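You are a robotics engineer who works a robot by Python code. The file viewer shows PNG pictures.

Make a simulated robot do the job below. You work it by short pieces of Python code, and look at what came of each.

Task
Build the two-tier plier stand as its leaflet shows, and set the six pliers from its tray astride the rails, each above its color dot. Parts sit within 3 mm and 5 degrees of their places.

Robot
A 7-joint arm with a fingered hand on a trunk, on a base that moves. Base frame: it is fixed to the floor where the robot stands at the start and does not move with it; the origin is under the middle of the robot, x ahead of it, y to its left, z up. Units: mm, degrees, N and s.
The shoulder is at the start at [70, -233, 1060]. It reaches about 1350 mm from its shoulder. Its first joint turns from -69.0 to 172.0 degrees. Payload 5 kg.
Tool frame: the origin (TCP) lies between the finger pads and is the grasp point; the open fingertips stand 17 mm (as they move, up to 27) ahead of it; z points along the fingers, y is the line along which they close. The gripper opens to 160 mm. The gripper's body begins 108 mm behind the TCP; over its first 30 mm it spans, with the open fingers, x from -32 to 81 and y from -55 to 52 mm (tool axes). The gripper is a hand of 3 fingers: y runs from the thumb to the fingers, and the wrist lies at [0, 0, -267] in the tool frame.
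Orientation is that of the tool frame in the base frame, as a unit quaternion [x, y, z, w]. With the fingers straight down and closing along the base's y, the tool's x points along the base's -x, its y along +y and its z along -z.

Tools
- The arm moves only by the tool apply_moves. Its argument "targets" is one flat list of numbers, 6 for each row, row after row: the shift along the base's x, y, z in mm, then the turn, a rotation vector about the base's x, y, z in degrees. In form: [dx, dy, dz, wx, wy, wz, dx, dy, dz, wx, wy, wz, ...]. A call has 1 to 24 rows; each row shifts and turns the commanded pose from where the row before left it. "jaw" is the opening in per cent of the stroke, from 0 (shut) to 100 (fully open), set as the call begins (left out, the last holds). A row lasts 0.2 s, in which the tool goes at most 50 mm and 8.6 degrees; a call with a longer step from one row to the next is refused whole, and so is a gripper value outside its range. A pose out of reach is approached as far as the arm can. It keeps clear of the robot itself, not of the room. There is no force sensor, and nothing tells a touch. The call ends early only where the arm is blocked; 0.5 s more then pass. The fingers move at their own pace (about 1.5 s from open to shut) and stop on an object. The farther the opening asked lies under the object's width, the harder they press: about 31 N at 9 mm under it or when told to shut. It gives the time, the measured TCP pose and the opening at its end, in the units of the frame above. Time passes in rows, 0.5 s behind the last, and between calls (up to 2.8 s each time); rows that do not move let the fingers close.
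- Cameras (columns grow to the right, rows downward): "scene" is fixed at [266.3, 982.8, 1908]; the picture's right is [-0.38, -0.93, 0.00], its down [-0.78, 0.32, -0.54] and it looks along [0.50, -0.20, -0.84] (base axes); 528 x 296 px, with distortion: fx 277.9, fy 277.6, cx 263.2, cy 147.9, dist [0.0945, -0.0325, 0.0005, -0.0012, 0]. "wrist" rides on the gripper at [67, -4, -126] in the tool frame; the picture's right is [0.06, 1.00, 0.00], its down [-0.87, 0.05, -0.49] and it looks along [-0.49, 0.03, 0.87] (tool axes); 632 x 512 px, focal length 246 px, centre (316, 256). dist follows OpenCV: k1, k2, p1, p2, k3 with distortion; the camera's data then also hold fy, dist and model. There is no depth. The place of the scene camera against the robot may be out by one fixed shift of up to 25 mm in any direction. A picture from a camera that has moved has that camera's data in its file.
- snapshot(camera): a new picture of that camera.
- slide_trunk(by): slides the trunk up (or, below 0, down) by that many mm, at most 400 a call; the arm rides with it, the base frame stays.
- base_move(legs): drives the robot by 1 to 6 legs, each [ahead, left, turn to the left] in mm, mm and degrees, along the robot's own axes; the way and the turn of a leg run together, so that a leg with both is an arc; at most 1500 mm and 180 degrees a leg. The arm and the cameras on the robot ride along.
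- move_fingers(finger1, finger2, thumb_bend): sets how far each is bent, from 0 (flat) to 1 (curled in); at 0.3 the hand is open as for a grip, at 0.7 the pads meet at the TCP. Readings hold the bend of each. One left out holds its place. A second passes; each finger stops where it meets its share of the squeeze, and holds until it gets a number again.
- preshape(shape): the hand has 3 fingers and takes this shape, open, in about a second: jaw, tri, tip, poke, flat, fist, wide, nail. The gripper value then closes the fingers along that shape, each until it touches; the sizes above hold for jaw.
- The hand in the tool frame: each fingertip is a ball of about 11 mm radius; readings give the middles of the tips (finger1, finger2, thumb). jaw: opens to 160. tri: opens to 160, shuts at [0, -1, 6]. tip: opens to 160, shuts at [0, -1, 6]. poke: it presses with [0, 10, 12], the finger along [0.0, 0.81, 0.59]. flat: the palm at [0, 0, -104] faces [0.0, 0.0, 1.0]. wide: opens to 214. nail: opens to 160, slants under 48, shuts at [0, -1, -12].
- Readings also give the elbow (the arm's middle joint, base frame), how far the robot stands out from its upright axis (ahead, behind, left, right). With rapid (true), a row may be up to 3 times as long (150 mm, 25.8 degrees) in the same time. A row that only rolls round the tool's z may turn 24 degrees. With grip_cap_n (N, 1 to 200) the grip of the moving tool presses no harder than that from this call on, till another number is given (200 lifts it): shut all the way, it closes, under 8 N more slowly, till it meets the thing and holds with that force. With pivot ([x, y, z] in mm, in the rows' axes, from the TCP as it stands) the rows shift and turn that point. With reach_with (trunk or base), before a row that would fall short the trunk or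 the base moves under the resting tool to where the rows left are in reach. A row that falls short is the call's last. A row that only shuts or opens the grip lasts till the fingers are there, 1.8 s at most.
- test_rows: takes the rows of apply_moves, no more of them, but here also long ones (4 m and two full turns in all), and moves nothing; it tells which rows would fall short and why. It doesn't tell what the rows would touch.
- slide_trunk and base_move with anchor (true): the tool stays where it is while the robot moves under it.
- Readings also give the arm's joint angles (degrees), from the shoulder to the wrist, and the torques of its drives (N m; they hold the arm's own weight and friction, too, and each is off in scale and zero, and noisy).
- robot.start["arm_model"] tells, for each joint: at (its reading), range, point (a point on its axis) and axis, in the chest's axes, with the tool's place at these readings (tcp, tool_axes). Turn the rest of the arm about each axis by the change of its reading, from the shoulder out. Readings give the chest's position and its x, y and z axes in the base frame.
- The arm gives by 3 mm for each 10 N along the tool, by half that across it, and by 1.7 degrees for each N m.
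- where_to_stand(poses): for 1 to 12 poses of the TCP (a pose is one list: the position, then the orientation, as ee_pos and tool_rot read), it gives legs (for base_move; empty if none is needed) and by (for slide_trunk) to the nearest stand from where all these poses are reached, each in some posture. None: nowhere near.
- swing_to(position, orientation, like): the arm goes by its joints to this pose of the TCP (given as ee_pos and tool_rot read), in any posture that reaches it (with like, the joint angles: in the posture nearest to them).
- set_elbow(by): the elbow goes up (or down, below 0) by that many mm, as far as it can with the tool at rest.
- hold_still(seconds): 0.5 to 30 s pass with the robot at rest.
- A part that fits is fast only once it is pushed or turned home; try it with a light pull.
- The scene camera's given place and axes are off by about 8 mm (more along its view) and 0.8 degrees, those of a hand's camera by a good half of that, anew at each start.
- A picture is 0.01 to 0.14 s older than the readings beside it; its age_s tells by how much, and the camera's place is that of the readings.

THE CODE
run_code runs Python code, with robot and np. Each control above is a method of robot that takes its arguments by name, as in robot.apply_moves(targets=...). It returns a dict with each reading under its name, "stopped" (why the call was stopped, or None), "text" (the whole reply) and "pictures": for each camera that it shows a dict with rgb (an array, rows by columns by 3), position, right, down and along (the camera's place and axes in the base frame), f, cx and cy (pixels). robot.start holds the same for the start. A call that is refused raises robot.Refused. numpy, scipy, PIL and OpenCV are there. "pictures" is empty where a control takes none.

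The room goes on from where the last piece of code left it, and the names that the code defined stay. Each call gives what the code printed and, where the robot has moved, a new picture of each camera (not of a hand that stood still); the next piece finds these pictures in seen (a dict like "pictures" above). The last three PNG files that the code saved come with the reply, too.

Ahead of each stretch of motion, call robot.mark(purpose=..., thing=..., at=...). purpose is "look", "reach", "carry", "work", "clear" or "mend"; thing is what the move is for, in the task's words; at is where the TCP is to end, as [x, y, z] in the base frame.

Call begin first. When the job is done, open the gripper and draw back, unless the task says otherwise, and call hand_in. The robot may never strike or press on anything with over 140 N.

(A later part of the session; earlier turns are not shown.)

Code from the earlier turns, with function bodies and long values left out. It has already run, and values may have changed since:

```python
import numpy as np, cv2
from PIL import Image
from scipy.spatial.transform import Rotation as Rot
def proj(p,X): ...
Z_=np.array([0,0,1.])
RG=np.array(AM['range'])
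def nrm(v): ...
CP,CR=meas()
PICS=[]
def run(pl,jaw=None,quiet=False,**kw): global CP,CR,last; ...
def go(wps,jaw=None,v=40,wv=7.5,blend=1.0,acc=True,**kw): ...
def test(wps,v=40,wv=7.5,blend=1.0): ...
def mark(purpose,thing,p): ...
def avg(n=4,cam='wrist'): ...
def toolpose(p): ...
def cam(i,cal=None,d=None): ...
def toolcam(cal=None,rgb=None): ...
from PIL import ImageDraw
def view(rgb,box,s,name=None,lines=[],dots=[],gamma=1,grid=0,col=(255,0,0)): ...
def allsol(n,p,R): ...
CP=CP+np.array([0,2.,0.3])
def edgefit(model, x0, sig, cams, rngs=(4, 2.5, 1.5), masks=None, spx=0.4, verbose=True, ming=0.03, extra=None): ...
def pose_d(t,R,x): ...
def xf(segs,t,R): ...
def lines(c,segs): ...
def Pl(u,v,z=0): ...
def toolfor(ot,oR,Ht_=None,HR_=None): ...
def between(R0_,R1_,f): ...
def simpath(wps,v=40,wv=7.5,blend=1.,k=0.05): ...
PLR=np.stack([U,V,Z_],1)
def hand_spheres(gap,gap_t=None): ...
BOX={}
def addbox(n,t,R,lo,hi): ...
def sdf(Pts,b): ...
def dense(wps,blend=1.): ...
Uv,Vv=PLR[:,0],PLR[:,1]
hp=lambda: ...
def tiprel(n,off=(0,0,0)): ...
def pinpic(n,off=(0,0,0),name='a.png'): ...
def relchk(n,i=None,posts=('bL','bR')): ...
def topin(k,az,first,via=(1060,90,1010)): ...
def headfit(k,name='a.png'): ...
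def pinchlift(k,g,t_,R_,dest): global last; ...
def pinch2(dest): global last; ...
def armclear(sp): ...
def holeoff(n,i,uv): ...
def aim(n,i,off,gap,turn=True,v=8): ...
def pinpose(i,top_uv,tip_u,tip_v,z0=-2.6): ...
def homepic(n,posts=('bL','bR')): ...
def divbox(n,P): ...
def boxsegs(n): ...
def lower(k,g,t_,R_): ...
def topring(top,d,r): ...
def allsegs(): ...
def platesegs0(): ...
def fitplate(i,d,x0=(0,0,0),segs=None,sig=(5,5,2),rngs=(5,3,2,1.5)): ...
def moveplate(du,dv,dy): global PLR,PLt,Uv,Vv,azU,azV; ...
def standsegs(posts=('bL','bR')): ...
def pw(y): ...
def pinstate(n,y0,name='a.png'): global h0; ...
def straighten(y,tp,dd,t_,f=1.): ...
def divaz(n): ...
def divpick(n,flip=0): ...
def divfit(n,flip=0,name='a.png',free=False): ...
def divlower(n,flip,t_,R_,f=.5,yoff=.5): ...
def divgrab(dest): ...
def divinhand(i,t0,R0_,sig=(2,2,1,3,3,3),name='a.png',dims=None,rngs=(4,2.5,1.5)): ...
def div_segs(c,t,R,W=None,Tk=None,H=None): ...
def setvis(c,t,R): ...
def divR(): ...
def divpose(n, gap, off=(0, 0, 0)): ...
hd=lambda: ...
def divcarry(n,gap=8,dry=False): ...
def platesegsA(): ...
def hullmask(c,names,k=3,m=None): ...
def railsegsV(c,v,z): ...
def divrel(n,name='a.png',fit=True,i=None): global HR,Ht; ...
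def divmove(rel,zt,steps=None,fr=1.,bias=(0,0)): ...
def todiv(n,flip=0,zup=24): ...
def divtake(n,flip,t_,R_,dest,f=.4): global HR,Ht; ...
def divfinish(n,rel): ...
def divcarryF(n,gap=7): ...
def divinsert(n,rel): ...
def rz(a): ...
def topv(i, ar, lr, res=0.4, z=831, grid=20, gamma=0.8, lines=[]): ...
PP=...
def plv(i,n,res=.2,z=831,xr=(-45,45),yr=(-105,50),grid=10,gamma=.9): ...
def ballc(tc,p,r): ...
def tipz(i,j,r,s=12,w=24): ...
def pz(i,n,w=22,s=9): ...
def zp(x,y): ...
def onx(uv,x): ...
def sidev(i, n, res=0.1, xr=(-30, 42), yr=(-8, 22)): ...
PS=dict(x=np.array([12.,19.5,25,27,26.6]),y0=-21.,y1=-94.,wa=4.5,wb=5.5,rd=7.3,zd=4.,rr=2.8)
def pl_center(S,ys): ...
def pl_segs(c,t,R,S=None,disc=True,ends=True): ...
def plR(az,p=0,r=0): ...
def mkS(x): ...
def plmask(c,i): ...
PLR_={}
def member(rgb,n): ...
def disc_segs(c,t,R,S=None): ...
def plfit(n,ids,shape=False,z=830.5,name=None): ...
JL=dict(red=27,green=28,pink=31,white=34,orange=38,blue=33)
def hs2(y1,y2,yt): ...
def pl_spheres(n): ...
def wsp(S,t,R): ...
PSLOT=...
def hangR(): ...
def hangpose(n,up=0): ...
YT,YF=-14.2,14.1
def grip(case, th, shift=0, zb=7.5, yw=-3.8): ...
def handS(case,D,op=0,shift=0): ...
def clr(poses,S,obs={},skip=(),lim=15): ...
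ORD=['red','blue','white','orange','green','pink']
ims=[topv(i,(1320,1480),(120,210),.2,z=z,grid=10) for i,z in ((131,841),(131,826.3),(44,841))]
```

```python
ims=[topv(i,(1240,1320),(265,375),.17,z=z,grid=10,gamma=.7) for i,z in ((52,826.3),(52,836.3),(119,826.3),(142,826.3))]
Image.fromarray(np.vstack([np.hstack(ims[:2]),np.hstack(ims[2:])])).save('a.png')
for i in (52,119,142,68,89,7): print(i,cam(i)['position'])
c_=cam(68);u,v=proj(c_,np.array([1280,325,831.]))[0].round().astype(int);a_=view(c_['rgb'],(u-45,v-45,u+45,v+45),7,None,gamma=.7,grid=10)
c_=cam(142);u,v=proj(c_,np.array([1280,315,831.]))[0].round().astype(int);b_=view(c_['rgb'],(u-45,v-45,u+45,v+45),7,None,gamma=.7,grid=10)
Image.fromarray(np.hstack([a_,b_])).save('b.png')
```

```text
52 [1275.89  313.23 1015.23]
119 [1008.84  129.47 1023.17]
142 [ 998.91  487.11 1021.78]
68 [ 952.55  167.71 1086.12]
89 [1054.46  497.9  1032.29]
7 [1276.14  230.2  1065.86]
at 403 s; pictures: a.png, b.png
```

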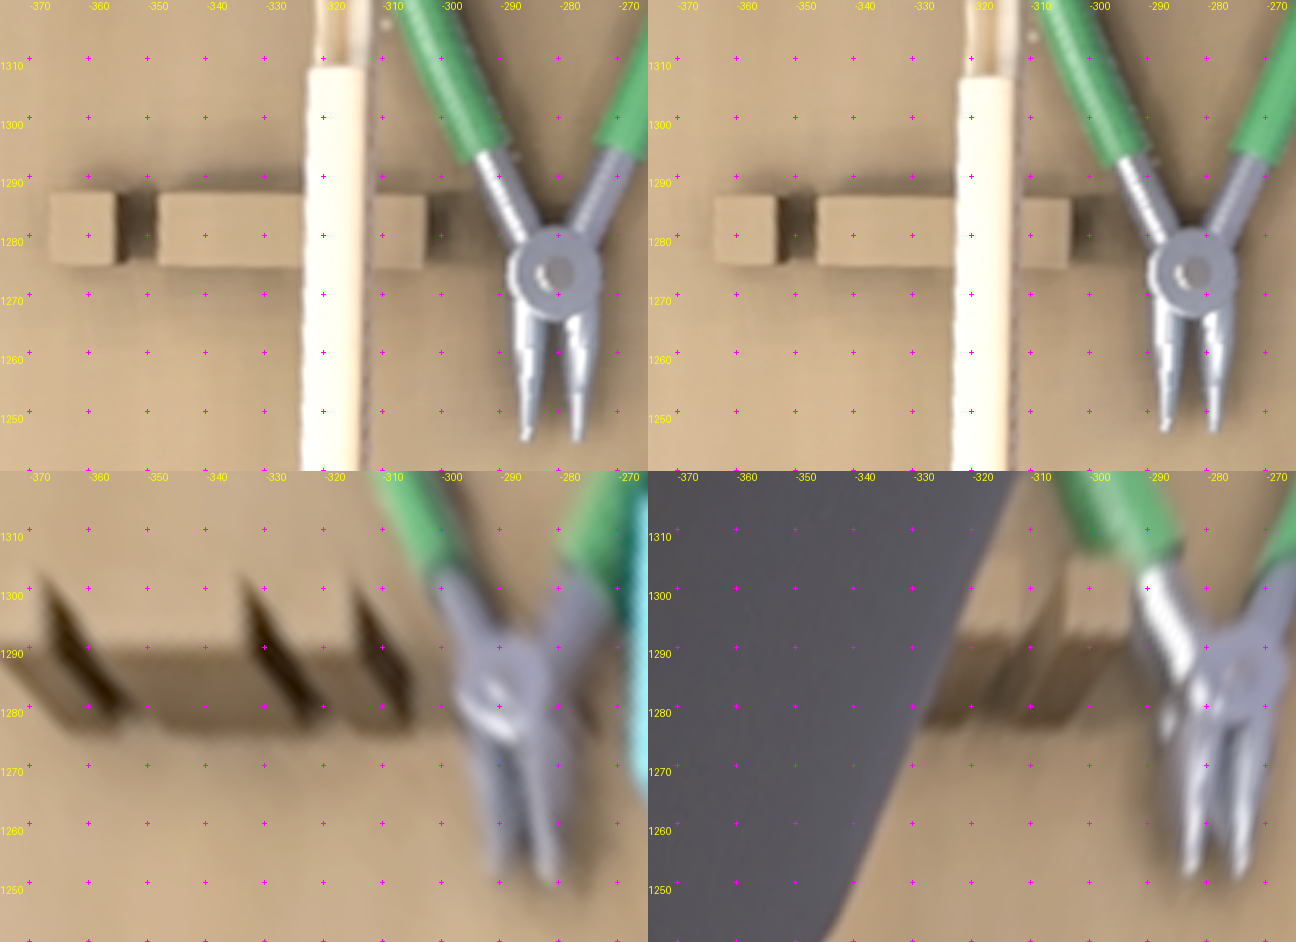

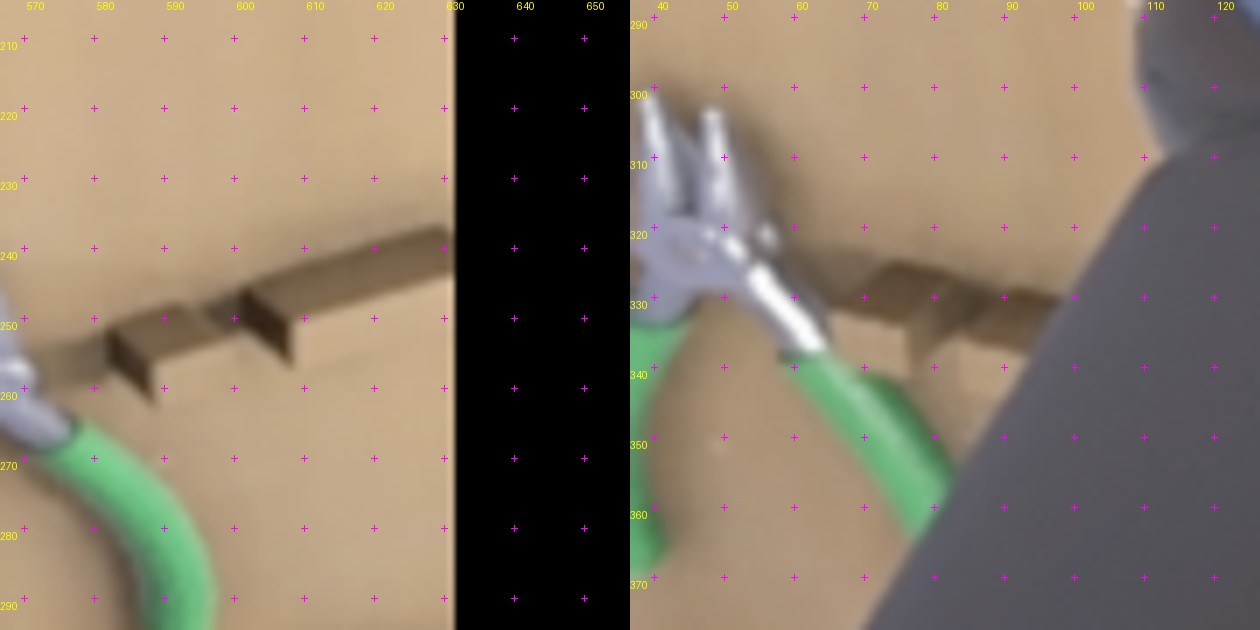

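```python
I3=np.eye(3);O3=np.zeros(3)
BOX.pop('tray',None)
addbox('twR',O3,I3,(1030,138,822),(1468,144,841.5));addbox('twL',O3,I3,(1030,545,822),(1468,552,841.5));addbox('twF',O3,I3,(1029,138,822),(1037,552,841.5));addbox('twB',O3,I3,(1462,138,822),(1468,552,841.5))
addbox('bar1',O3,I3,(1274.5,303.3,822),(1286.5,364,836.5));addbox('bar2',O3,I3,(1394,303.3,822),(1406,364,836.5));addbox('bar3',O3,I3,(1272,424,822),(1462,438,838));addbox('bar4',O3,I3,(1272,496,822),(1462,510,838))
print(RG.T)
for n,th in (('red',45),('red',40),('white',45),('orange',45),('green',45),('pink',45),('blue',20),('blue',25),('blue',30)):
    gt,gR=grip('A',th);p,R=toolfor(*PLR_[n],gt,gR)
    obs={m:wsp(pl_spheres(m),*PLR_[m]) for m in ORD if m!=n}
    print(n,th,p.round(),{a:(b[0],b[2]) for a,b in clr([(p,R)],handS('A',30,5),obs,lim=30).items()})
    allsol('  pick',p,R)
for n in ORD:
    p,R=toolfor(*hangpose(n),*grip('A',45));allsol(n+' place',p,R)
```

```text
[[ -66.  -23. -147.    2.  -84. -115. -172.]
 [ 170.  147.  147.  144.   84.  115.  172.]]
red 45 [1137.  434.  847.] {'holder': (0.4, [15, 39, -21]), 'table': (3.1, [0, -19, 5]), 'pink': (20.7, [0, -56, -49])}
  pick [ -6.  10. -47. 112.  21. -56. -65.] marg 31 elbow [468. 248. 972.] J5 [ 857.  415. 1017.]
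  pick [ 19.  25. -77. 112.  24. -61. -32.] marg 31 elbow [ 605.   39. 1035.] J5 [ 870.  372. 1016.]
  pick [ 38.  27. -98. 112.  21. -64.  -9.] marg 31 elbow [ 719.  -33. 1116.] J5 [ 890.  346. 1028.]
  pick [  67.   17. -129.  113.    7.  -68.   38.] marg 18 elbow [ 915.  -32. 1289.] J5 [ 942.  333. 1071.]
red 40 [1138.  434.  846.] {'holder': (0.7, [15, 39, -21]), 'table': (3.3, [0, -19, 5]), 'pink': (23.3, [0, -35, -23])}
  pick [ -4.   9. -47. 112.  22. -63. -65.] marg 31 elbow [489. 250. 970.] J5 [ 875.  418. 1029.]
  pick [ 25.  26. -79. 113.   8. -67. -14.] marg 31 elbow [ 647.   12. 1059.] J5 [ 905.  351. 1041.]
  pick [ 41.  26. -95. 113.  -2. -68.  11.] marg 31 elbow [ 740.  -39. 1131.] J5 [ 931.  334. 1062.]
  pick [  62.   20. -117.  113.  -15.  -66.   47.] marg 29 elbow [ 886.  -44. 1261.] J5 [ 971.  340. 1098.]
white 45 [1128.  186.  847.] {'twR': (2.2, [0, -40, -30]), 'table': (3.1, [0, -19, 5]), 'twF': (23.4, [0, -56, -49]), 'orange': (23.7, [15, 36, -14])}
  pick [-10.  13. -19. 114.  -7. -55. -48.] marg 29 elbow [425. 219. 982.] J5 [ 848.  201. 1020.]
  pick [ 22.  43. -69. 114.   5. -55.  -6.] marg 29 elbow [ 535. -101. 1132.] J5 [ 865.  153. 1043.]
  pick [ 34.  45. -84. 114.   8. -55.   3.] marg 29 elbow [ 587. -142. 1181.] J5 [ 872.  145. 1050.]
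  pick [  55.   44. -111.  114.   11.  -56.   19.] marg 29 elbow [ 688. -177. 1271.] J5 [ 887.  137. 1063.]
orange 45 [1130.  267.  847.] {'table': (3.1, [0, -19, 5]), 'pink': (14.8, [0, -51, -43]), 'white': (24.7, [15, 36, -14])}
  pick [  81.  -12. -147.   55.  -76.   52. -119.] marg 0 elbow [1068.  195. 1411.] J5 [1331.  329. 1104.]
green 45 [1278.  278.  847.] {'bar1': (-7.3, [15, 19, 6]), 'table': (3.1, [0, -19, 5]), 'white': (20.4, [0, -56, -49]), 'blue': (27.3, [0, -19, 5])}
  pick [  5.   8. -31. 101.  -4. -56. -48.] marg 30 elbow [578. 212. 975.] J5 [ 999.  262. 1018.]
  pick [ 34.  29. -73. 100.  -8. -54.   2.] marg 43 elbow [ 693.  -45. 1115.] J5 [1026.  212. 1051.]
  pick [ 23.  25. -58. 100.  -7. -55. -13.] marg 43 elbow [ 642.   18. 1054.] J5 [1015.  223. 1038.]
  pick [ 49.  30. -92. 100.  -8. -53.  20.] marg 43 elbow [ 765.  -91. 1197.] J5 [1041.  206. 1068.]
  pick [  63.   28. -110.  100.   -7.  -52.   36.] marg 36 elbow [ 837. -102. 1280.] J5 [1055.  207. 1083.]
pink 45 [1107.  352.  847.] {'table': (3.1, [0, -19, 5]), 'twF': (12.2, [0, -56, -49]), 'orange': (13.3, [0, -51, -43])}
  pick [-11.  13. -37. 117.  12. -55. -61.] marg 27 elbow [415. 238. 981.] J5 [ 826.  344. 1018.]
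  pick [ 15.  32. -72. 116.  21. -59. -30.] marg 27 elbow [ 543.   -4. 1054.] J5 [ 837.  302. 1021.]
  pick [ 33.  35. -93. 116.  23. -61. -13.] marg 27 elbow [ 642.  -76. 1124.] J5 [ 850.  283. 1029.]
  pick [  56.   31. -120.  116.   23.  -65.   12.] marg 26 elbow [ 786. -107. 1234.] J5 [ 875.  265. 1047.]
blue 20 [1371.  179.  845.] {'twR': (-3.1, [15, 26, -2]), 'table': (4.2, [0, -19, 5])}
  pick [  46.  -12.  -16.   38.   28. -106.  104.] marg 8 elbow [ 960.  240. 1175.] J5 [1378.  198. 1101.]
  pick [  44.  -12.  -12.   41.   13. -107.  118.] marg 8 elbow [ 951.  239. 1164.] J5 [1368.  180. 1102.]
  pick [  44.  -12.   -6.   42.   -6. -107.  133.] marg 8 elbow [ 949.  239. 1162.] J5 [1362.  156. 1100.]
blue 25 [1371.  178.  846.] {'twR': (-3.2, [15, 26, -2]), 'table': (3.9, [0, -19, 5]), 'backwall': (11.3, [0, 0, -267])}
  pick [  51.  -14.  -12.   28.   23. -106.  108.] marg 9 elbow [ 989.  237. 1213.] J5 [1397.  186. 1102.]
  pick [  49.  -13.   -3.   31.   -9. -106.  136.] marg 8 elbow [ 978.  228. 1200.] J5 [1383.  143. 1100.]
blue 30 [1372.  178.  846.] {'backwall': (-8.6, [0, 0, -267]), 'twR': (-3.3, [15, 26, -2]), 'table': (3.7, [0, -19, 5]), 'twB': (28.8, [0, -56, -49])}
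  pick [ 60. -14.  -2.   9.   0. -99. 128.] marg 6 elbow [1030.  211. 1291.] J5 [1410.  147. 1109.]
red place [  45.   48.  -48.   81.  -48.  -66. -119.] marg 36 elbow [ 632. -187. 1262.] J5 [1054. -241. 1247.]
red place [ 27.  12.   1.  81.  48. -65. 108.] marg 34 elbow [ 739.   75. 1057.] J5 [1103. -123. 1155.]
red place [ 67.  51. -83.  80. -53. -54. -95.] marg 30 elbow [ 672. -226. 1380.] J5 [1083. -230. 1272.]
red place [ 26.  18.  -7.  82.  40. -70. 124.] marg 41 elbow [ 697.   29. 1064.] J5 [1081. -134. 1147.]
blue place [  36.   45.  -36.   90.  -52.  -75. -119.] marg 32 elbow [ 607. -159. 1209.] J5 [1031. -191. 1239.]
blue place [ 23.  16.  -9.  89.  58. -71. 109.] marg 26 elbow [ 686.   61. 1044.] J5 [1079.  -65. 1146.]
blue place [ 24.   5.   3.  88.  62. -62.  91.] marg 22 elbow [ 746.  140. 1036.] J5 [1102.  -56. 1165.]
blue place [ 67.  52. -85.  88. -61. -57. -83.] marg 22 elbow [ 668. -228. 1383.] J5 [1076. -173. 1275.]
blue place [ 22.  23. -16.  90.  49. -76. 126.] marg 35 elbow [ 648.   12. 1059.] J5 [1056.  -77. 1139.]
white place [  26.   40.  -25.   98.  -53.  -84. -124.] marg 31 elbow [ 587. -111. 1146.] J5 [1004. -138. 1225.]
white place [ 21.  11.  -9.  95.  75. -68.  90.] marg 8 elbow [ 694.  115. 1024.] J5 [1082.    3. 1158.]
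white place [ 22.  -3.   6.  96.  70. -57.  78.] marg 14 elbow [ 757.  215. 1022.] J5 [1093.    6. 1180.]
white place [ 22.  31. -30.  97.  58. -83. 131.] marg 25 elbow [ 605.  -37. 1083.] J5 [1028.  -26. 1130.]
white place [ 75.  50. -98.  96. -70. -57. -64.] marg 14 elbow [ 694. -229. 1419.] J5 [1077. -105. 1279.]
orange place [  39.   55.  -49.   85.  -41.  -61. -121.] marg 43 elbow [ 557. -204. 1273.] J5 [ 974. -263. 1211.]
orange place [ 21.  10.  11.  85.  40. -62. 107.] marg 32 elbow [ 698.  106. 1028.] J5 [1024. -151. 1122.]
orange place [  61.   58.  -83.   84.  -44.  -53. -100.] marg 39 elbow [ 597. -240. 1374.] J5 [ 998. -257. 1231.]
orange place [ 19.  17.   4.  86.  33. -67. 123.] marg 40 elbow [ 647.   59. 1034.] J5 [1003. -160. 1115.]
green place [  32.   54.  -42.   93.  -45.  -68. -118.] marg 39 elbow [ 530. -188. 1243.] J5 [ 954. -213. 1208.]
green place [ 16.  12.   5.  93.  47. -66. 107.] marg 34 elbow [ 645.  116. 1010.] J5 [1002.  -91. 1116.]
green place [ 60.  59. -82.  93. -51. -58. -92.] marg 33 elbow [ 584. -240. 1370.] J5 [ 986. -205. 1233.]
green place [ 14.  19.  -2.  94.  41. -71. 123.] marg 42 elbow [ 597.   63. 1022.] J5 [ 980. -101. 1109.]
pink place [  23.   51.  -32.  101.  -49.  -76. -117.] marg 35 elbow [ 506. -159. 1199.] J5 [ 932. -161. 1203.]
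pink place [ 11.  14.  -3. 100.  59. -69. 105.] marg 25 elbow [ 598.  114. 1002.] J5 [ 983.  -30. 1112.]
pink place [ 60.  59. -84. 100. -60. -63. -80.] marg 24 elbow [ 585. -239. 1368.] J5 [ 980. -149. 1236.]
pink place [ 10.  25. -12. 101.  50. -75. 125.] marg 33 elbow [ 543.   36. 1031.] J5 [ 955.  -44. 1102.]
at 403 s; pictures: none, as the robot has not moved
```

```python
def synth(S_list,size=(632,512)):
    tc=toolcam();im=Image.new('RGB',size,(200,170,130));d=ImageDraw.Draw(im);L=[]
    for S,col in S_list:
        for s_ in S:
            dd=(s_[:3]-tc['position'])@tc['along']
            if dd>s_[3]+8: L.append((np.linalg.norm(s_[:3]-tc['position']),s_,col))
    for _,s_,col in sorted(L,key=lambda x:-x[0]): d.polygon([tuple(q) for q in ballc(tc,s_[:3],s_[3])],fill=col,outline=tuple(int(c_*.8) for c_ in col))
    return np.array(im)
ims=[]
for case,th in (('A',45),('A',25),('B',45),('B',25)):
    gt,gR=grip(case,th);S=handS(case,30,0)[:54].copy();S[:,3]-=np.where(S[:,2]<-5,1.5,0)
    ims.append(synth([(S,(70,70,80)),(wsp(pl_spheres('red'),gt,gR),(230,60,60))]))
Image.fromarray(np.vstack([np.hstack(ims[:2]),np.hstack(ims[2:])])).save('a.png')
for n,th in (('red',45),('white',45),('orange',45),('orange',35),('green',45),('pink',45),('blue',20),('blue',25)):
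    gt,gR=grip('B',th);p,R=toolfor(*PLR_[n],gt,gR)
    obs={m:wsp(pl_spheres(m),*PLR_[m]) for m in ORD if m!=n}
    print(n,th,p.round(),{a:(b[0],b[2]) for a,b in clr([(p,R)],handS('B',30,5),obs,lim=20).items()})
    allsol('  pick',p,R)
for n in ('red','white','orange','pink'):
    p,R=toolfor(*hangpose(n),*grip('B',45));allsol(n+' place',p,R)
```

```text
red 45 [1137.  442.  847.] {'holder': (-6.2, [0, -46, -36]), 'table': (3.1, [0, -19, 5])}
  pick [ -8.   8. -46. 112.  22. -56.  56.] marg 31 elbow [463. 272. 971.] J5 [ 856.  428. 1018.]
  pick [  82.   -1. -145.  113.  -12.  -68. -155.] marg 2 elbow [1039.   90. 1418.] J5 [ 977.  377. 1110.]
  pick [ 12.  22. -70. 112.  25. -60.  82.] marg 31 elbow [ 566.   88. 1008.] J5 [ 864.  392. 1014.]
white 45 [1129.  194.  847.] {'table': (3.1, [0, -19, 5]), 'orange': (7.4, [0, -40, -30]), 'twR': (8.3, [-15, 32, -10])}
  pick [-11.  11. -19. 114.  -5. -55.  73.] marg 29 elbow [426. 241. 979.] J5 [ 849.  212. 1019.]
  pick [  2.  32. -42. 114.   1. -55.  98.] marg 29 elbow [ 456.   31. 1039.] J5 [ 855.  181. 1029.]
  pick [ 18.  41. -64. 114.   5. -55. 114.] marg 29 elbow [ 520.  -78. 1110.] J5 [ 864.  164. 1039.]
orange 45 [1130.  259.  847.] {'table': (3.1, [0, -19, 5]), 'white': (9.9, [0, -46, -36])}
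  pick [  81.  -11. -147.   55.  -77.   52.    4.] marg 0 elbow [1067.  191. 1411.] J5 [1332.  322. 1104.]
orange 35 [1128.  259.  846.] {'table': (3.5, [0, -19, 5]), 'white': (15.9, [0, -40, -30])}
  pick [  83.   -2. -135.   69.  -71.   34.   15.] marg 12 elbow [1048.  106. 1437.] J5 [1296.  298. 1149.]
green 45 [1278.  286.  847.] {'bar1': (-10.5, [0, -19, 5]), 'table': (3.1, [0, -19, 5])}
  pick [  4.   6. -30. 101.  -2. -56.  72.] marg 28 elbow [576. 237. 972.] J5 [ 998.  275. 1017.]
  pick [  84.   13. -141.  101.   -6.  -50. -168.] marg 4 elbow [ 981.  -23. 1437.] J5 [1080.  232. 1111.]
  pick [ 15.  19. -47. 101.  -5. -56.  97.] marg 42 elbow [ 611.   88. 1014.] J5 [1007.  244. 1028.]
  pick [ 25.  25. -61. 100.  -6. -55. 113.] marg 43 elbow [ 652.    9. 1062.] J5 [1017.  228. 1039.]
pink 45 [1107.  359.  847.] {'table': (3.1, [0, -19, 5]), 'twF': (10.8, [0, -56, -49])}
  pick [-12.  11. -37. 116.  13. -55.  60.] marg 27 elbow [412. 261. 980.] J5 [ 826.  356. 1018.]
  pick [  7.  28. -62. 116.  21. -58.  85.] marg 27 elbow [ 500.   55. 1022.] J5 [ 832.  323. 1018.]
  pick [ 19.  33. -77. 116.  23. -60.  97.] marg 27 elbow [ 568.  -19. 1065.] J5 [ 839.  307. 1021.]
blue 20 [1368.  171.  845.] {'twR': (-6.9, [0, -24, -4]), 'table': (4.2, [0, -19, 5])}
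  pick [  44.  -12.   -5.   42.   -9. -107. -100.] marg 8 elbow [ 947.  235. 1160.] J5 [1359.  146. 1100.]
  pick [  49.  -12.    6.   31.  -47. -105.  -67.] marg 9 elbow [ 975.  212. 1199.] J5 [1370.   95. 1092.]
  pick [  44.  -12.  -10.   42.    8. -107. -114.] marg 8 elbow [ 947.  236. 1160.] J5 [1363.  167. 1101.]
blue 25 [1368.  171.  846.] {'twR': (-7.5, [0, -24, -4]), 'table': (3.9, [0, -19, 5]), 'backwall': (14.1, [0, 0, -267])}
  pick [  49.  -12.   -2.   32.  -12. -107.  -98.] marg 8 elbow [ 976.  223. 1198.] J5 [1380.  133. 1099.]
  pick [  54.  -11.    4.   21.  -38. -103.  -74.] marg 11 elbow [ 998.  197. 1237.] J5 [1387.   97. 1096.]
  pick [  49.  -13.   -7.   32.    4. -107. -112.] marg 8 elbow [ 975.  229. 1196.] J5 [1384.  155. 1101.]
red place [ 25.  25. -11.  84.  27. -74. -94.] marg 41 elbow [ 655.  -13. 1077.] J5 [1050. -154. 1147.]
red place [ 25.  31. -16.  85.   7. -76. -69.] marg 39 elbow [ 624.  -58. 1103.] J5 [1027. -182. 1161.]
red place [ 55.  51. -64.  81. -52. -60.  18.] marg 32 elbow [ 642. -213. 1321.] J5 [1062. -240. 1262.]
red place [ 40.  47. -41.  82. -44. -68.  -2.] marg 39 elbow [ 619. -175. 1237.] J5 [1039. -242. 1238.]
red place [ 71.  52. -90.  81. -53. -51.  33.] marg 31 elbow [ 675. -232. 1403.] J5 [1080. -229. 1274.]
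red place [ 31.  40. -25.  84. -27. -74. -28.] marg 41 elbow [ 609. -126. 1167.] J5 [1021. -226. 1205.]
white place [ 20.  34. -29.  99.  40. -84. -87.] marg 30 elbow [ 574.  -56. 1093.] J5 [ 998.  -47. 1137.]
white place [  21.   30.  -29.   97.   60.  -83. -107.] marg 24 elbow [ 601.  -33. 1079.] J5 [1024.  -26. 1130.]
white place [ 19.  36. -27. 101.  20. -85. -68.] marg 29 elbow [ 558.  -68. 1102.] J5 [ 982.  -69. 1150.]
white place [ 53.  51. -66.  95. -75. -67.  47.] marg 9 elbow [ 640. -209. 1310.] J5 [1056. -128. 1272.]
white place [ 24.  40. -23.  99. -45. -84.  -8.] marg 30 elbow [ 572. -104. 1136.] J5 [ 989. -135. 1216.]
white place [  78.   50. -103.   96.  -68.  -55.   61.] marg 15 elbow [ 696. -232. 1438.] J5 [1071. -105. 1280.]
white place [ 40.  47. -45.  95. -75. -75.  35.] marg 9 elbow [ 617. -174. 1234.] J5 [1040. -141. 1261.]
orange place [ 17.  25.  -2.  87.  20. -70. -93.] marg 45 elbow [ 595.    9. 1050.] J5 [ 971. -181. 1115.]
orange place [ 76. -19. 107.  87.  21. -25. 145.] marg 3 elbow [1065.  215. 1384.] J5 [1050. -175. 1213.]
orange place [ 17.  34.  -8.  88.   1. -71. -66.] marg 43 elbow [ 554.  -51. 1088.] J5 [ 947. -211. 1132.]
orange place [ 49.  58. -65.  85. -43. -57.  14.] marg 40 elbow [ 567. -226. 1324.] J5 [ 979. -264. 1222.]
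orange place [ 36.  54. -45.  86. -39. -62.  -0.] marg 44 elbow [ 546. -197. 1260.] J5 [ 964. -265. 1207.]
orange place [ 65.  59. -89.  85. -44. -51.  27.] marg 39 elbow [ 600. -244. 1392.] J5 [ 994. -258. 1233.]
pink place [  9.  31. -15. 102.  37. -78. -92.] marg 37 elbow [ 506.   -3. 1054.] J5 [ 924.  -64. 1104.]
pink place [  8.  37. -16. 103.  16. -79. -68.] marg 35 elbow [ 481.  -42. 1082.] J5 [ 902.  -92. 1119.]
pink place [ 33.  56. -47. 101. -56. -71.  23.] marg 27 elbow [ 521. -196. 1257.] J5 [ 944. -164. 1219.]
pink place [ 21.  51. -30. 102. -47. -76.   5.] marg 37 elbow [ 496. -154. 1194.] J5 [ 922. -163. 1200.]
pink place [ 65.  60. -92. 101. -58. -61.  48.] marg 25 elbow [ 592. -246. 1394.] J5 [ 976. -148. 1238.]
at 403 s; pictures: a.png
```

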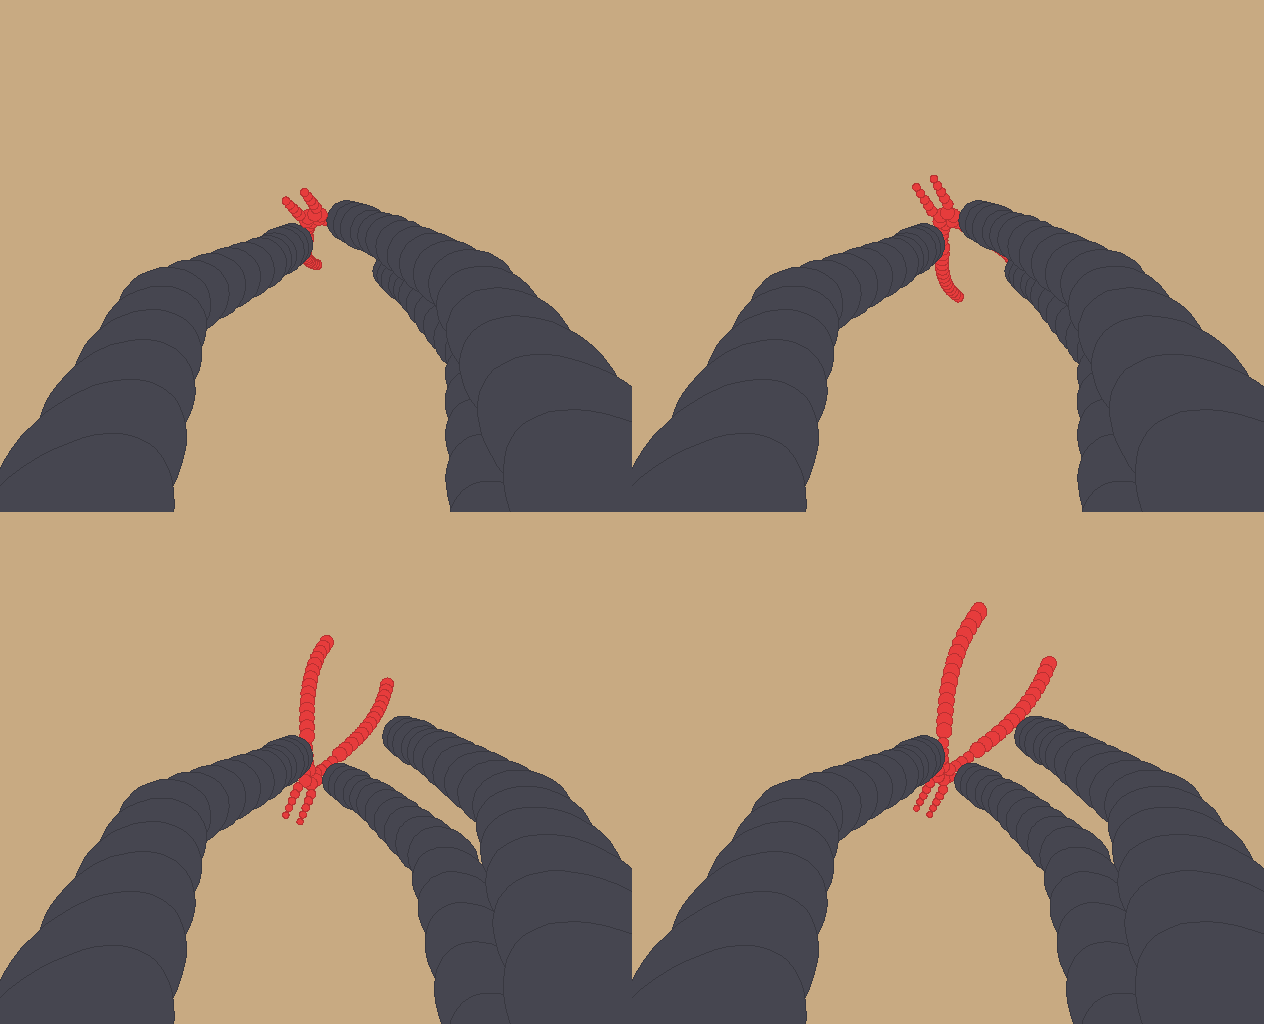

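```python
gt,gR=grip('A',45);pg,Rg=toolfor(*PLR_['red'],gt,gR)
for D in (5,20,30,35):
    S=handS('A',D,4.5);print(D,[clr([(pg,Rg)],S[a:b],lim=12) for a,b in((0,18),(18,36),(36,54),(54,200))])
for D in (20,25,30,35,40,50):
  print(D)
  for k,n in enumerate(ORD):
    obs={m:wsp(pl_spheres(m),*hangpose(m)) for m in ORD[:k]}
    print('  ',n,{a:b[0] for a,b in clr([toolfor(*hangpose(n,3),gt,gR)],handS('A',D,4)[18:36],obs,lim=10).items()},end='')
  print()
pre=pg+Z_*25
wps=[(CP+np.array([-15,5,25]),CR),(np.array([1030,-150,1030.]),between(CR,Rg,.25)),(np.array([1060,250,960.]),between(CR,Rg,.85)),(pre+np.array([-10,-8,30]),Rg),(pre,Rg)]
print(clr(dense(wps,1.2),handS('A',12,12),lim=40))
sp=simpath(wps,48,8.3,1.2);print(sp[::3].round());armclear(sp);test(wps,48,8.3,1.2)
```

```text
5 [{'holder': (0.6, 0, [15, 39, -21]), 'table': (6.1, 0, [15, 19, 6])}, {}, {'table': (3.3, 0, [0, -19, 5])}, {}]
20 [{'holder': (0.6, 0, [15, 39, -21]), 'table': (6.1, 0, [15, 19, 6])}, {}, {'table': (3.3, 0, [0, -19, 5])}, {}]
30 [{'holder': (0.6, 0, [15, 39, -21]), 'table': (6.1, 0, [15, 19, 6])}, {'holder': (9.1, 0, [-15, 46, 2])}, {'table': (3.3, 0, [0, -19, 5])}, {}]
35 [{'holder': (0.6, 0, [15, 39, -21]), 'table': (6.1, 0, [15, 19, 6])}, {'holder': (5.8, 0, [-15, 49, 6])}, {'table': (3.3, 0, [0, -19, 5])}, {}]
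20
   red {'DBR': -9.1, 'rB': 5.9, 'DBL': 8.3}   blue {'DBL': -9.1, 'rB': 5.9}   white {'pbL': -12.7, 'bL': -6.1, 'rB': 5.9}   orange {'DFR': -9.1, 'rF': 5.9, 'DFL': 8.3}   green {'DFL': -9.1, 'rF': 5.9}   pink {'pfL': -12.7, 'fL': -6.1, 'rF': 5.9}
25
   red {'DBR': -4.6, 'DBL': 9.4}   blue {'DBL': -4.6}   white {'pbL': -11.2, 'bL': -1.6}   orange {'DFR': -4.6, 'DFL': 9.4}   green {'DFL': -4.6}   pink {'pfL': -11.2, 'fL': -1.6}
30
   red {'DBR': -0.2, 'DBL': 9.8}   blue {'DBL': -0.2}   white {'pbL': -9.7, 'bL': 2.8}   orange {'DFR': -0.2, 'DFL': 9.8}   green {'DFL': -0.2}   pink {'pfL': -9.7, 'fL': 2.8}
35
   red {'DBR': 4.2}   blue {'DBL': 4.2}   white {'pbL': -6.1, 'bL': 7.2}   orange {'DFR': 4.2}   green {'DFL': 4.2}   pink {'pfL': -6.1, 'fL': 7.2}
40
   red {'DBR': 8.6}   blue {'DBL': 8.6}   white {'pbL': -1.6}   orange {'DFR': 8.6}   green {'DFL': 8.6}   pink {'pfL': -1.6}
50
   red {}   blue {}   white {'pfL': 7.0, 'pbL': 7.7}   orange {}   green {}   pink {'pfL': 7.7}
{'holder': (11.7, 83, [15, 32, -2]), 'DFL': (24.0, 0, [0, -26, 5]), 'table': (25.8, 83, [0, -26, 5]), 'rF': (37.6, 0, [0, -26, 5]), 'DFR': (38.2, 0, [0, -26, 5]), 'pbL': (39.9, 3, [-15, 26, 6])}
[[  92.   52. -114.   71.  -70.   10.  -26.    0.]
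 [  91.   62. -109.   95.  -65.    3.   -6.    0.]
 [  86.   65. -106.  112.  -55.   -8.   13.    0.]
 [  78.   62. -105.  123.  -44.  -25.   27.    0.]
 [  68.   53. -105.  130.  -31.  -46.   34.    0.]
 [  58.   40. -105.  127.  -14.  -63.   28.    0.]
 [  55.   26. -112.  117.   11.  -70.   16.    0.]]
arm min l [-264. -332. -345. -343.] min z [1209. 1071. 1060. 1021.] margin 14.0 end [  54.   24. -113.  115.   12.  -68.   15.    0.]
20 every row is in reach
fingertips at the last pose, as now bent (base frame): [[674.0, 1026.0, 866.0], [697.0, 1027.0, 885.0], [699.0, 982.0, 861.0]]
at 403 s; pictures: scene, wrist
```

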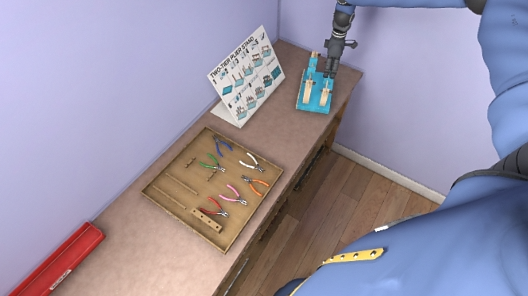

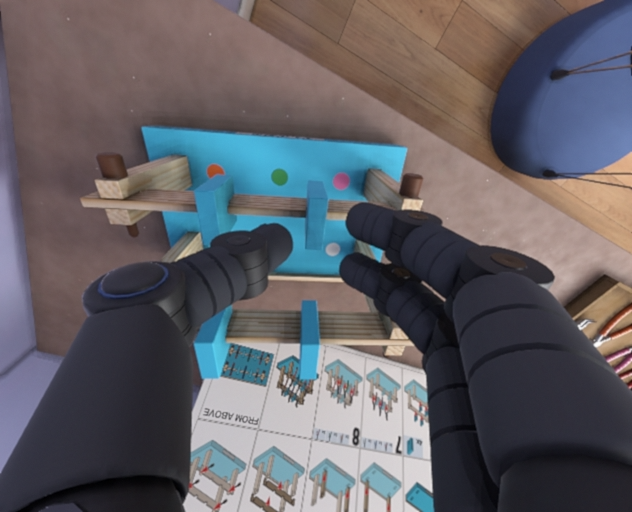

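```python
S=handS('A',48,4.5);print(clr([(pg,Rg)],S[18:36],lim=12))
mark('reach','the red pliers',pg)
go(wps,v=48,wv=8.3,blend=1.2,jaw=10)
last=robot.move_fingers(finger2=.44);print(last['fingertips'],last['bend'])
p_=avg();i=len(PICS)-1;c_=cam(i)
view(c_['rgb'],(220,130,440,320),5,'a.png',lines=lines(c_,pl_segs(c_,*PLR_['red'])),gamma=.8);
```

```text
{'holder': (2.9, 0, [-15, 62, 6])}
t 408.0 pos [1134.76  431.92  874.1 ] err [-2.43 -2.41  2.58] rot err [ 0.08 -0.01  0.31] gap 15.2 q [58.5, 23.9, -116.8, 116.7, 9.4, -69.1, 22.0] stopped None
[[14.5, 19.2, 7.1], [-14.9, 62.1, 6.6], [-0.4, -19.5, 4.4]] [0.66, 0.44, 0.66]
pic 162
at 410 s; pictures: scene, wrist, a.png
```

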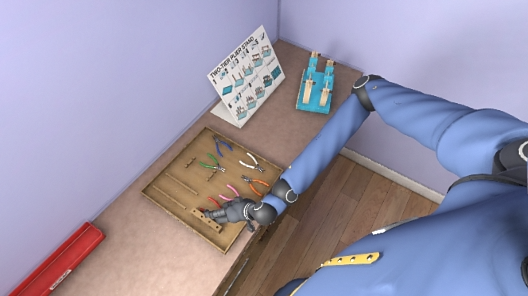

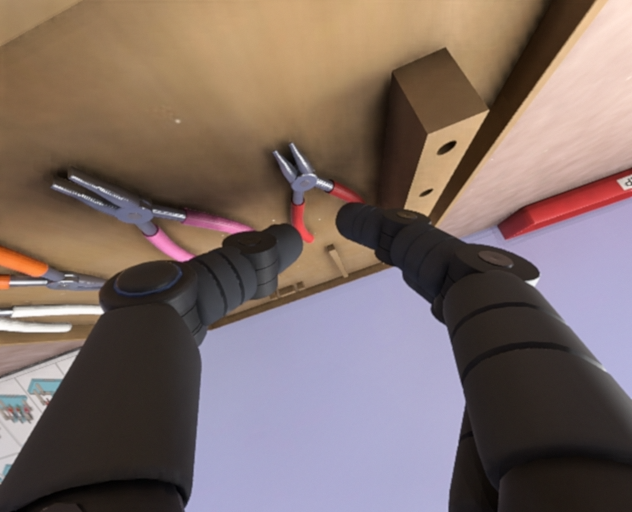

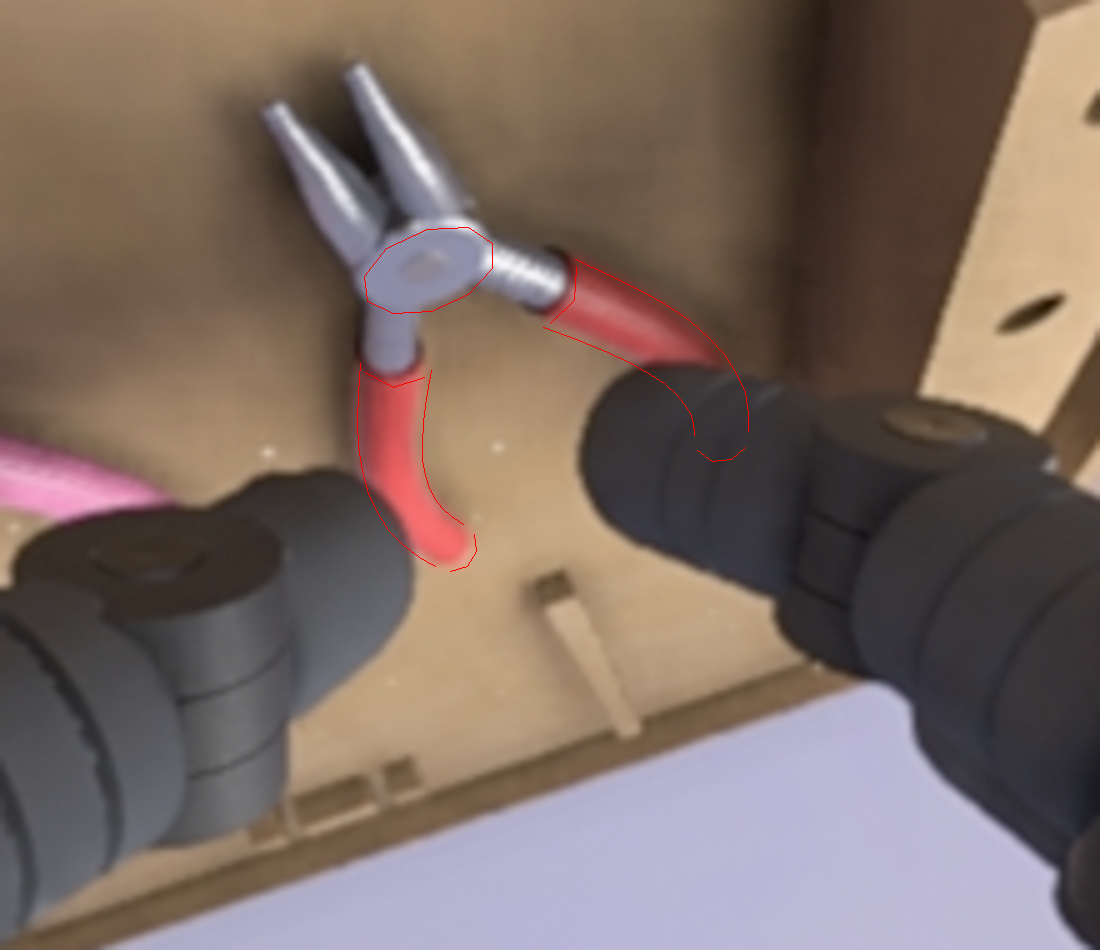

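```python
def geomask(tips,k=3):
    tc=toolcam();S=hs2(tips[0][1],tips[1][1],tips[2][1])[:54].copy();S[:,3]-=np.where(S[:,2]<-25,1.,0);m=np.zeros((512,632),np.uint8)
    for s_ in S:
        if (s_[:3]-tc['position'])@tc['along']>s_[3]+6: cv2.fillPoly(m,[np.clip(ballc(tc,s_[:3],s_[3]),-2000,2000).round().astype(np.int32)],1)
    return cv2.dilate(m,np.ones((k,k)))==0
JW={n:np.array([4.2,4.3,JL[n],3.3,1.,0.]) for n in JL}   # base x, tip x, length, base r, tip r, tip z
def jaw_segs(c,t,R,J):
    o=(c['position']-t)@R;out=[]
    for sg in(1,-1):
        a=np.array([sg*J[0],9.,0]);b=np.array([sg*J[1],J[2]-1,J[5]]);d=nrm(b-a);s_=nrm(np.cross(d,o-a));v=nrm(o-b);e=nrm(d-v*(d@v))
        out+=[(a+s_*J[3]*k_,b+s_*J[4]*k_) for k_ in(1,-1)]+[(b+e*J[4]+s_*1.,b+e*J[4]-s_*1.)]
    return xf(out,t,R)
def shank_segs(c,t,R,r=2.9):
    o=(c['position']-t)@R;out=[]
    for sg in(1,-1):
        a=np.array([sg*5.6,-9.,0]);b=np.array([sg*10.3,-17.7,0]);s_=nrm(np.cross(b-a,o-a));out+=[(a+s_*r*k_,b+s_*r*k_) for k_ in(1,-1)]
    return xf(out,t,R)
def plone(n,i,t0,R0_,sig,name='a.png',rngs=(4,2.5,1.5),jaws=False,mask=None,box=(240,140,420,300),s=6,mem=True):
    # plier pose in the tool frame from picture i
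    p_=PICS[i];tc=toolcam(rgb=p_['rgb']);m=geomask(p_['tips']) if mask is None else mask;cm=dict(tc,rgb=member(p_['rgb'],n) if mem else p_['rgb']);J0=JW[n]
    def mod(x,j):
        t,R=pose_d(t0,R0_,x[:6]);S=dict(PS,wa=PS['wa']+x[6],wb=PS['wb']+x[6])
        return pl_segs(tc,t,R,S,disc=False) if j==0 else disc_segs(tc,t,R)+jaw_segs(tc,t,R,J0+x[7:13])
    x=edgefit(mod,np.zeros(13),list(sig)+[.4]+([.5,.7,2,.5,.4,.5+3*(n=='white')] if jaws else [.02,.02,.02,.1,.1,.02]),[cm,tc],rngs,masks=[m,m],ming=.04,verbose=False)
    t,R=pose_d(t0,R0_,x[:6]);print('d',x[:7].round(2),'n',[len(e) for e in edgefit.E])
    if jaws: JW[n]=J0+x[7:13];print('jaws',JW[n])
    if name: view(p_['rgb'],box,s,name,lines=lines(tc,mod(x,0)+mod(x,1)),dots=[e[:,1:] for e in edgefit.E if len(e)],gamma=.8,col=(0,255,0))
    return t,R
def plrel(n,i=None,jaws=False,sig=(2,2,.7,.3,.3,2),name='a.png',rngs=(4,2.5,1.5)):
    if i is None: avg();i=len(PICS)-1
    tt,RR=toolpose(PICS[i]);t0,R0_=PLR_[n];t0=np.array([*t0[:2],830.5]);R0_=plR(np.degrees(np.arctan2(R0_[1,1],R0_[0,1])))
    t,R=plone(n,i,(t0-tt)@RR,RR.T@R0_,sig,name,rngs,jaws)
    PLR_[n]=(tt+RR@t,RR@R);tp=PICS[i]['tips']
    print('plier at',PLR_[n][0],'az',np.degrees(np.arctan2((RR@R)[1,1],(RR@R)[0,1])).round(1),'| finger1',(tp[0]-t)@R,'thumb',(tp[2]-t)@R)
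    return t,R
t_,R_=plrel('red',162,True)
print('goal finger1',(np.array([15,19,6.2])-gt)@gR,'thumb',(np.array([0,-19.5,4.6])-gt)@gR)
def toolgoal(t_,R_,gt,gR):
    # change of the tool (table frame) that brings the plier from (t_,R_) to (gt,gR) in the tool frame
    tt,RR=toolpose(PICS[-1]);p,R=toolfor(tt+RR@t_,RR@R_,gt,gR);return p-tt,R@RR.T
d,Rd=toolgoal(t_,R_,gt,gR);print(d,Rot.from_matrix(Rd).as_rotvec(degrees=True))
```

```text
d [ 0.2   0.91 -0.52  0.09  0.01 -0.25 -0.22] n [28, 49]
jaws [ 4.38  4.12 28.66  0.76  0.38  0.32]
plier at [1131.29  437.94  829.98] az -175.6 | finger1 [18.19 -5.23 34.8 ] thumb [-23.03  -0.19  33.15]
goal finger1 [19.94 -5.99  8.56] thumb [-21.1   -1.48   6.31]
[  1.4    1.83 -26.47] [-0.06  0.12 -0.51]
at 410 s; pictures: a.png
```

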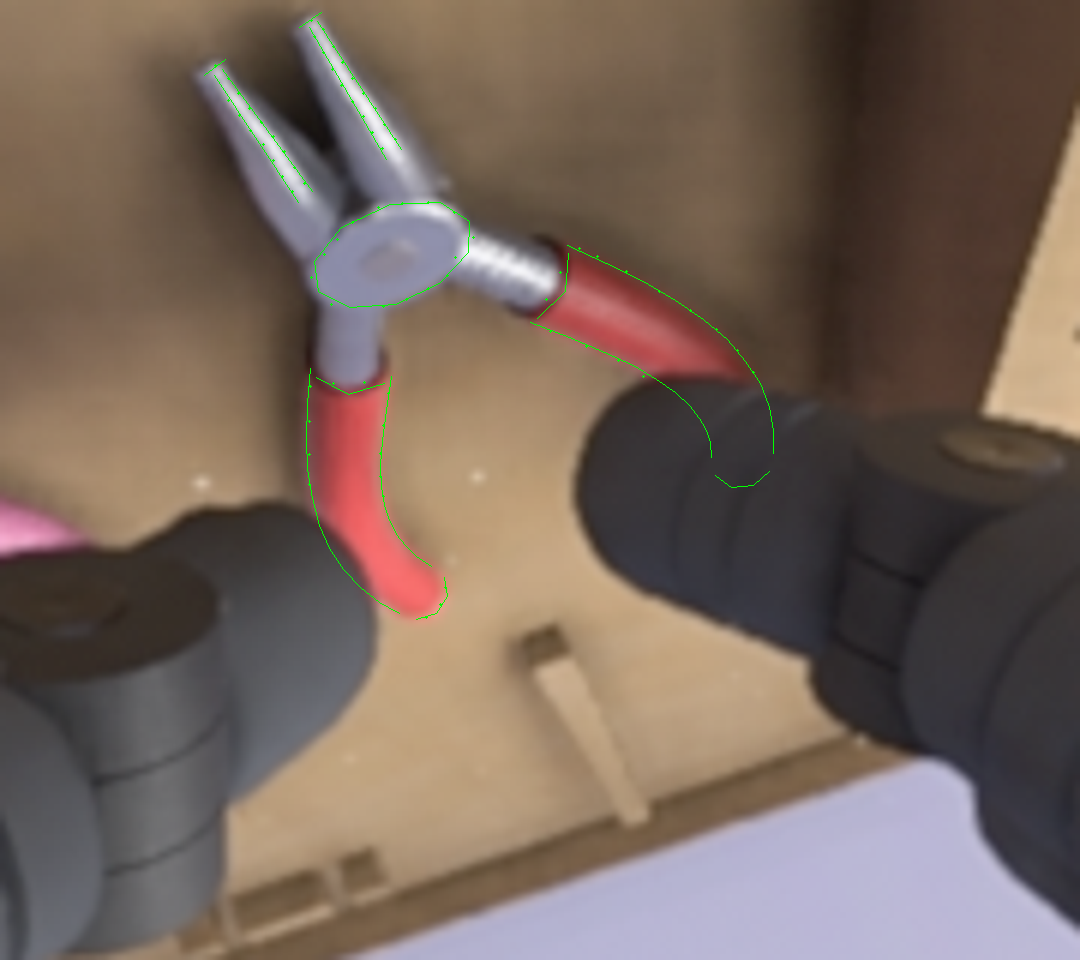

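```python
def plone(n,i,t0,R0_,sig,name='a.png',rngs=(4,2.5,1.5),jaws=False,mask=None,box=(240,140,420,300),s=6,mem=True):
    p_=PICS[i];tc=toolcam(rgb=p_['rgb']);m=geomask(p_['tips']) if mask is None else mask;cm=dict(tc,rgb=member(p_['rgb'],n) if mem else p_['rgb'])
    def mod(x,j):
        t,R=pose_d(t0,R0_,x[:6]);S=dict(PS,wa=PS['wa']-.2+x[6],wb=PS['wb']-.2+x[6])
        return pl_segs(tc,t,R,S,disc=False) if j==0 else disc_segs(tc,t,R)
    x=edgefit(mod,np.zeros(7),list(sig)+[.3],[cm,tc],rngs,masks=[m,m],ming=.04,verbose=False)
    t,R=pose_d(t0,R0_,x[:6]);print('d',x[:7].round(2),'n',[len(e) for e in edgefit.E])
    if name: view(p_['rgb'],box,s,name,lines=lines(tc,mod(x,0)+mod(x,1)+jaw_segs(tc,t,R,JW[n])),dots=[e[:,1:] for e in edgefit.E if len(e)],gamma=.8,col=(0,255,0))
    return t,R
JW['red']=np.array([4.2,4.15,27.8,3.,1.,0])
t_,R_=plrel('red',162,name=None)
d,Rd=toolgoal(t_,R_,gt,gR);print(d)
go([(CP+d*[.6,.6,1]+Z_*6,Rd@CR)],v=12)
t_,R_=plrel('red');print(last['fingertips'],last['joint torques'])
d,Rd=toolgoal(t_,R_,gt,gR);print(d,Rot.from_matrix(Rd).as_rotvec(degrees=True))
```

```text
d [ 0.05  0.13 -0.42  0.1   0.04 -0.06 -0.02] n [28, 15]
plier at [1131.16  437.98  830.08] az -175.7 | finger1 [18.12 -5.33 34.71] thumb [-23.1   -0.33  33.03]
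[  1.27   1.88 -26.37]
t 410.9 pos [1136.95  435.27  852.6 ] err [-1.   -0.18  1.45] rot err [ 0.2  -0.28  0.27] gap 26.6 q [58.2, 22.7, -118.7, 114.3, 12.3, -68.1, 21.2] stopped None
pic 163
d [ 0.38 -0.28 -0.51  0.02  0.02  0.15 -0.19] n [10, 12]
plier at [1131.42  438.38  829.99] az -175.6 | finger1 [19.88 -7.78 14.64] thumb [-21.27  -2.26  12.9 ]
[[14.5, 19.2, 7.1], [-14.9, 62.1, 6.6], [-0.4, -19.5, 4.4]] [35.08, -1.74, 13.12, 11.49, 2.4, -0.41, 0.16]
[-0.7  -0.04 -6.26] [-0.19  0.11  0.15]
at 411 s; pictures: scene, wrist, a.png
```

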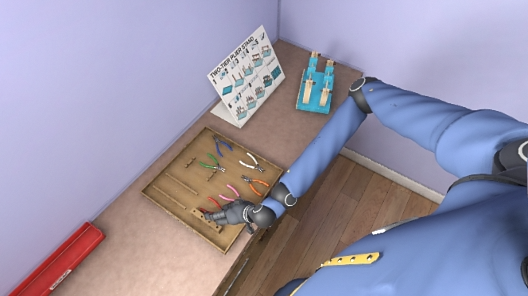

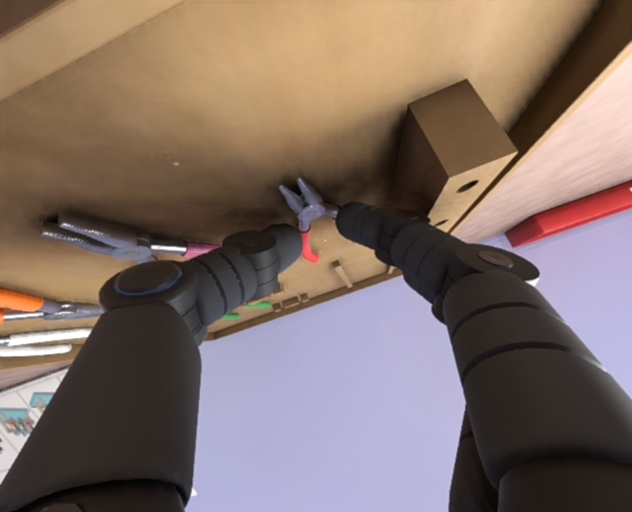

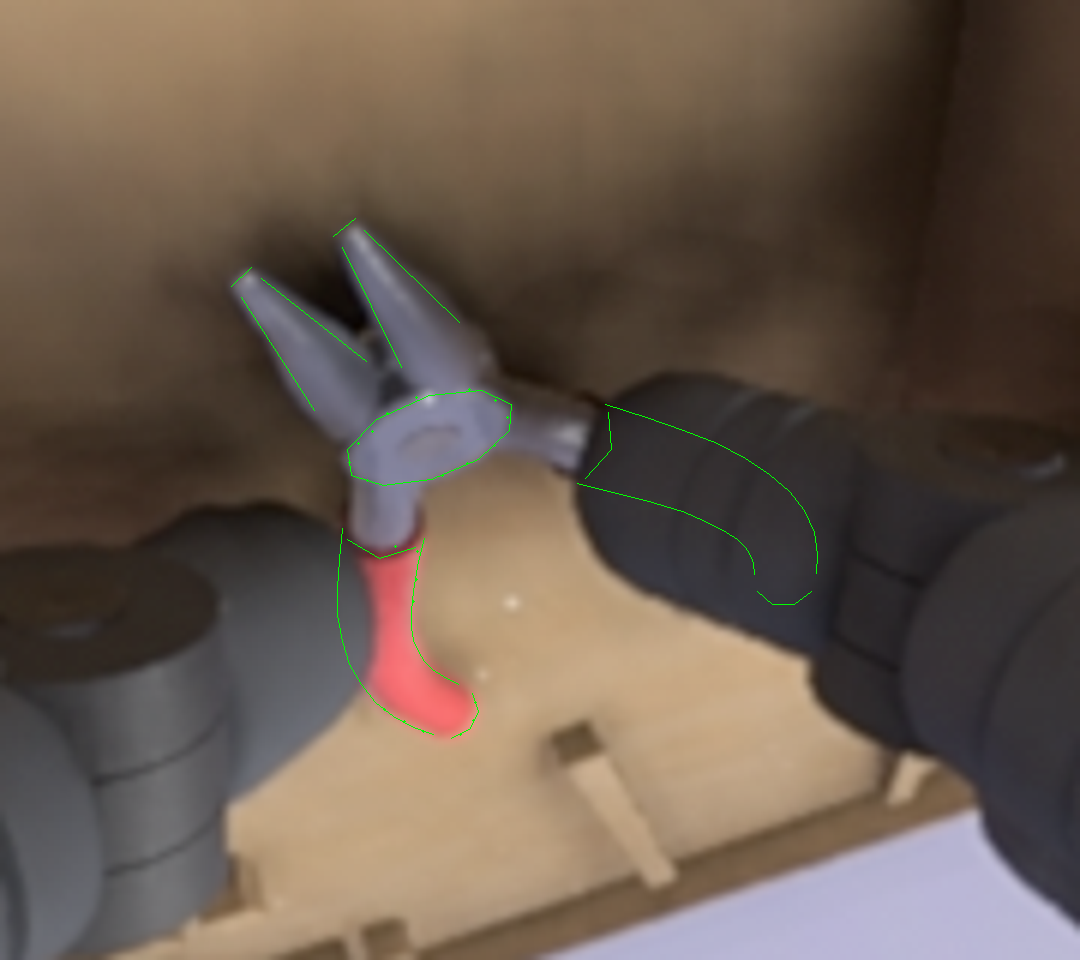

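```python
run([(CP+np.array([-.5,0,-3.2]),CR),(CP+np.array([-.9,0,-5.8]),CR)])
t_,R_=plrel('red',sig=(2,1,1.5,.3,.3,1));print(last['fingertips'],last['joint torques'])
d,Rd=toolgoal(t_,R_,gt,gR);print(d,Rot.from_matrix(Rd).as_rotvec(degrees=True))
```

```text
t 411.7 pos [1136.48  433.53  850.  ] err [-0.57 -1.92  4.65] rot err [-0.05 -0.36  0.04] gap 24.9 q [58.5, 22.3, -119.6, 113.9, 13.2, -68.2, 21.2] stopped None
pic 164
d [-0.79 -0.39 -0.02 -0.06  0.07 -0.13 -0.17] n [10, 13]
plier at [1131.87  437.62  830.48] az -175.7 | finger1 [19.1  -6.1  11.85] thumb [-19.69  -0.39  10.8 ]
[[14.5, 19.2, 7.1], [-14.9, 62.1, 6.6], [0.5, -17.3, 3.9]] [28.35, -4.1, 7.49, 10.29, 0.55, 0.62, 0.44]
[ 0.93  0.83 -3.57] [0.05 0.12 0.16]
at 412 s; pictures: scene, wrist, a.png
```

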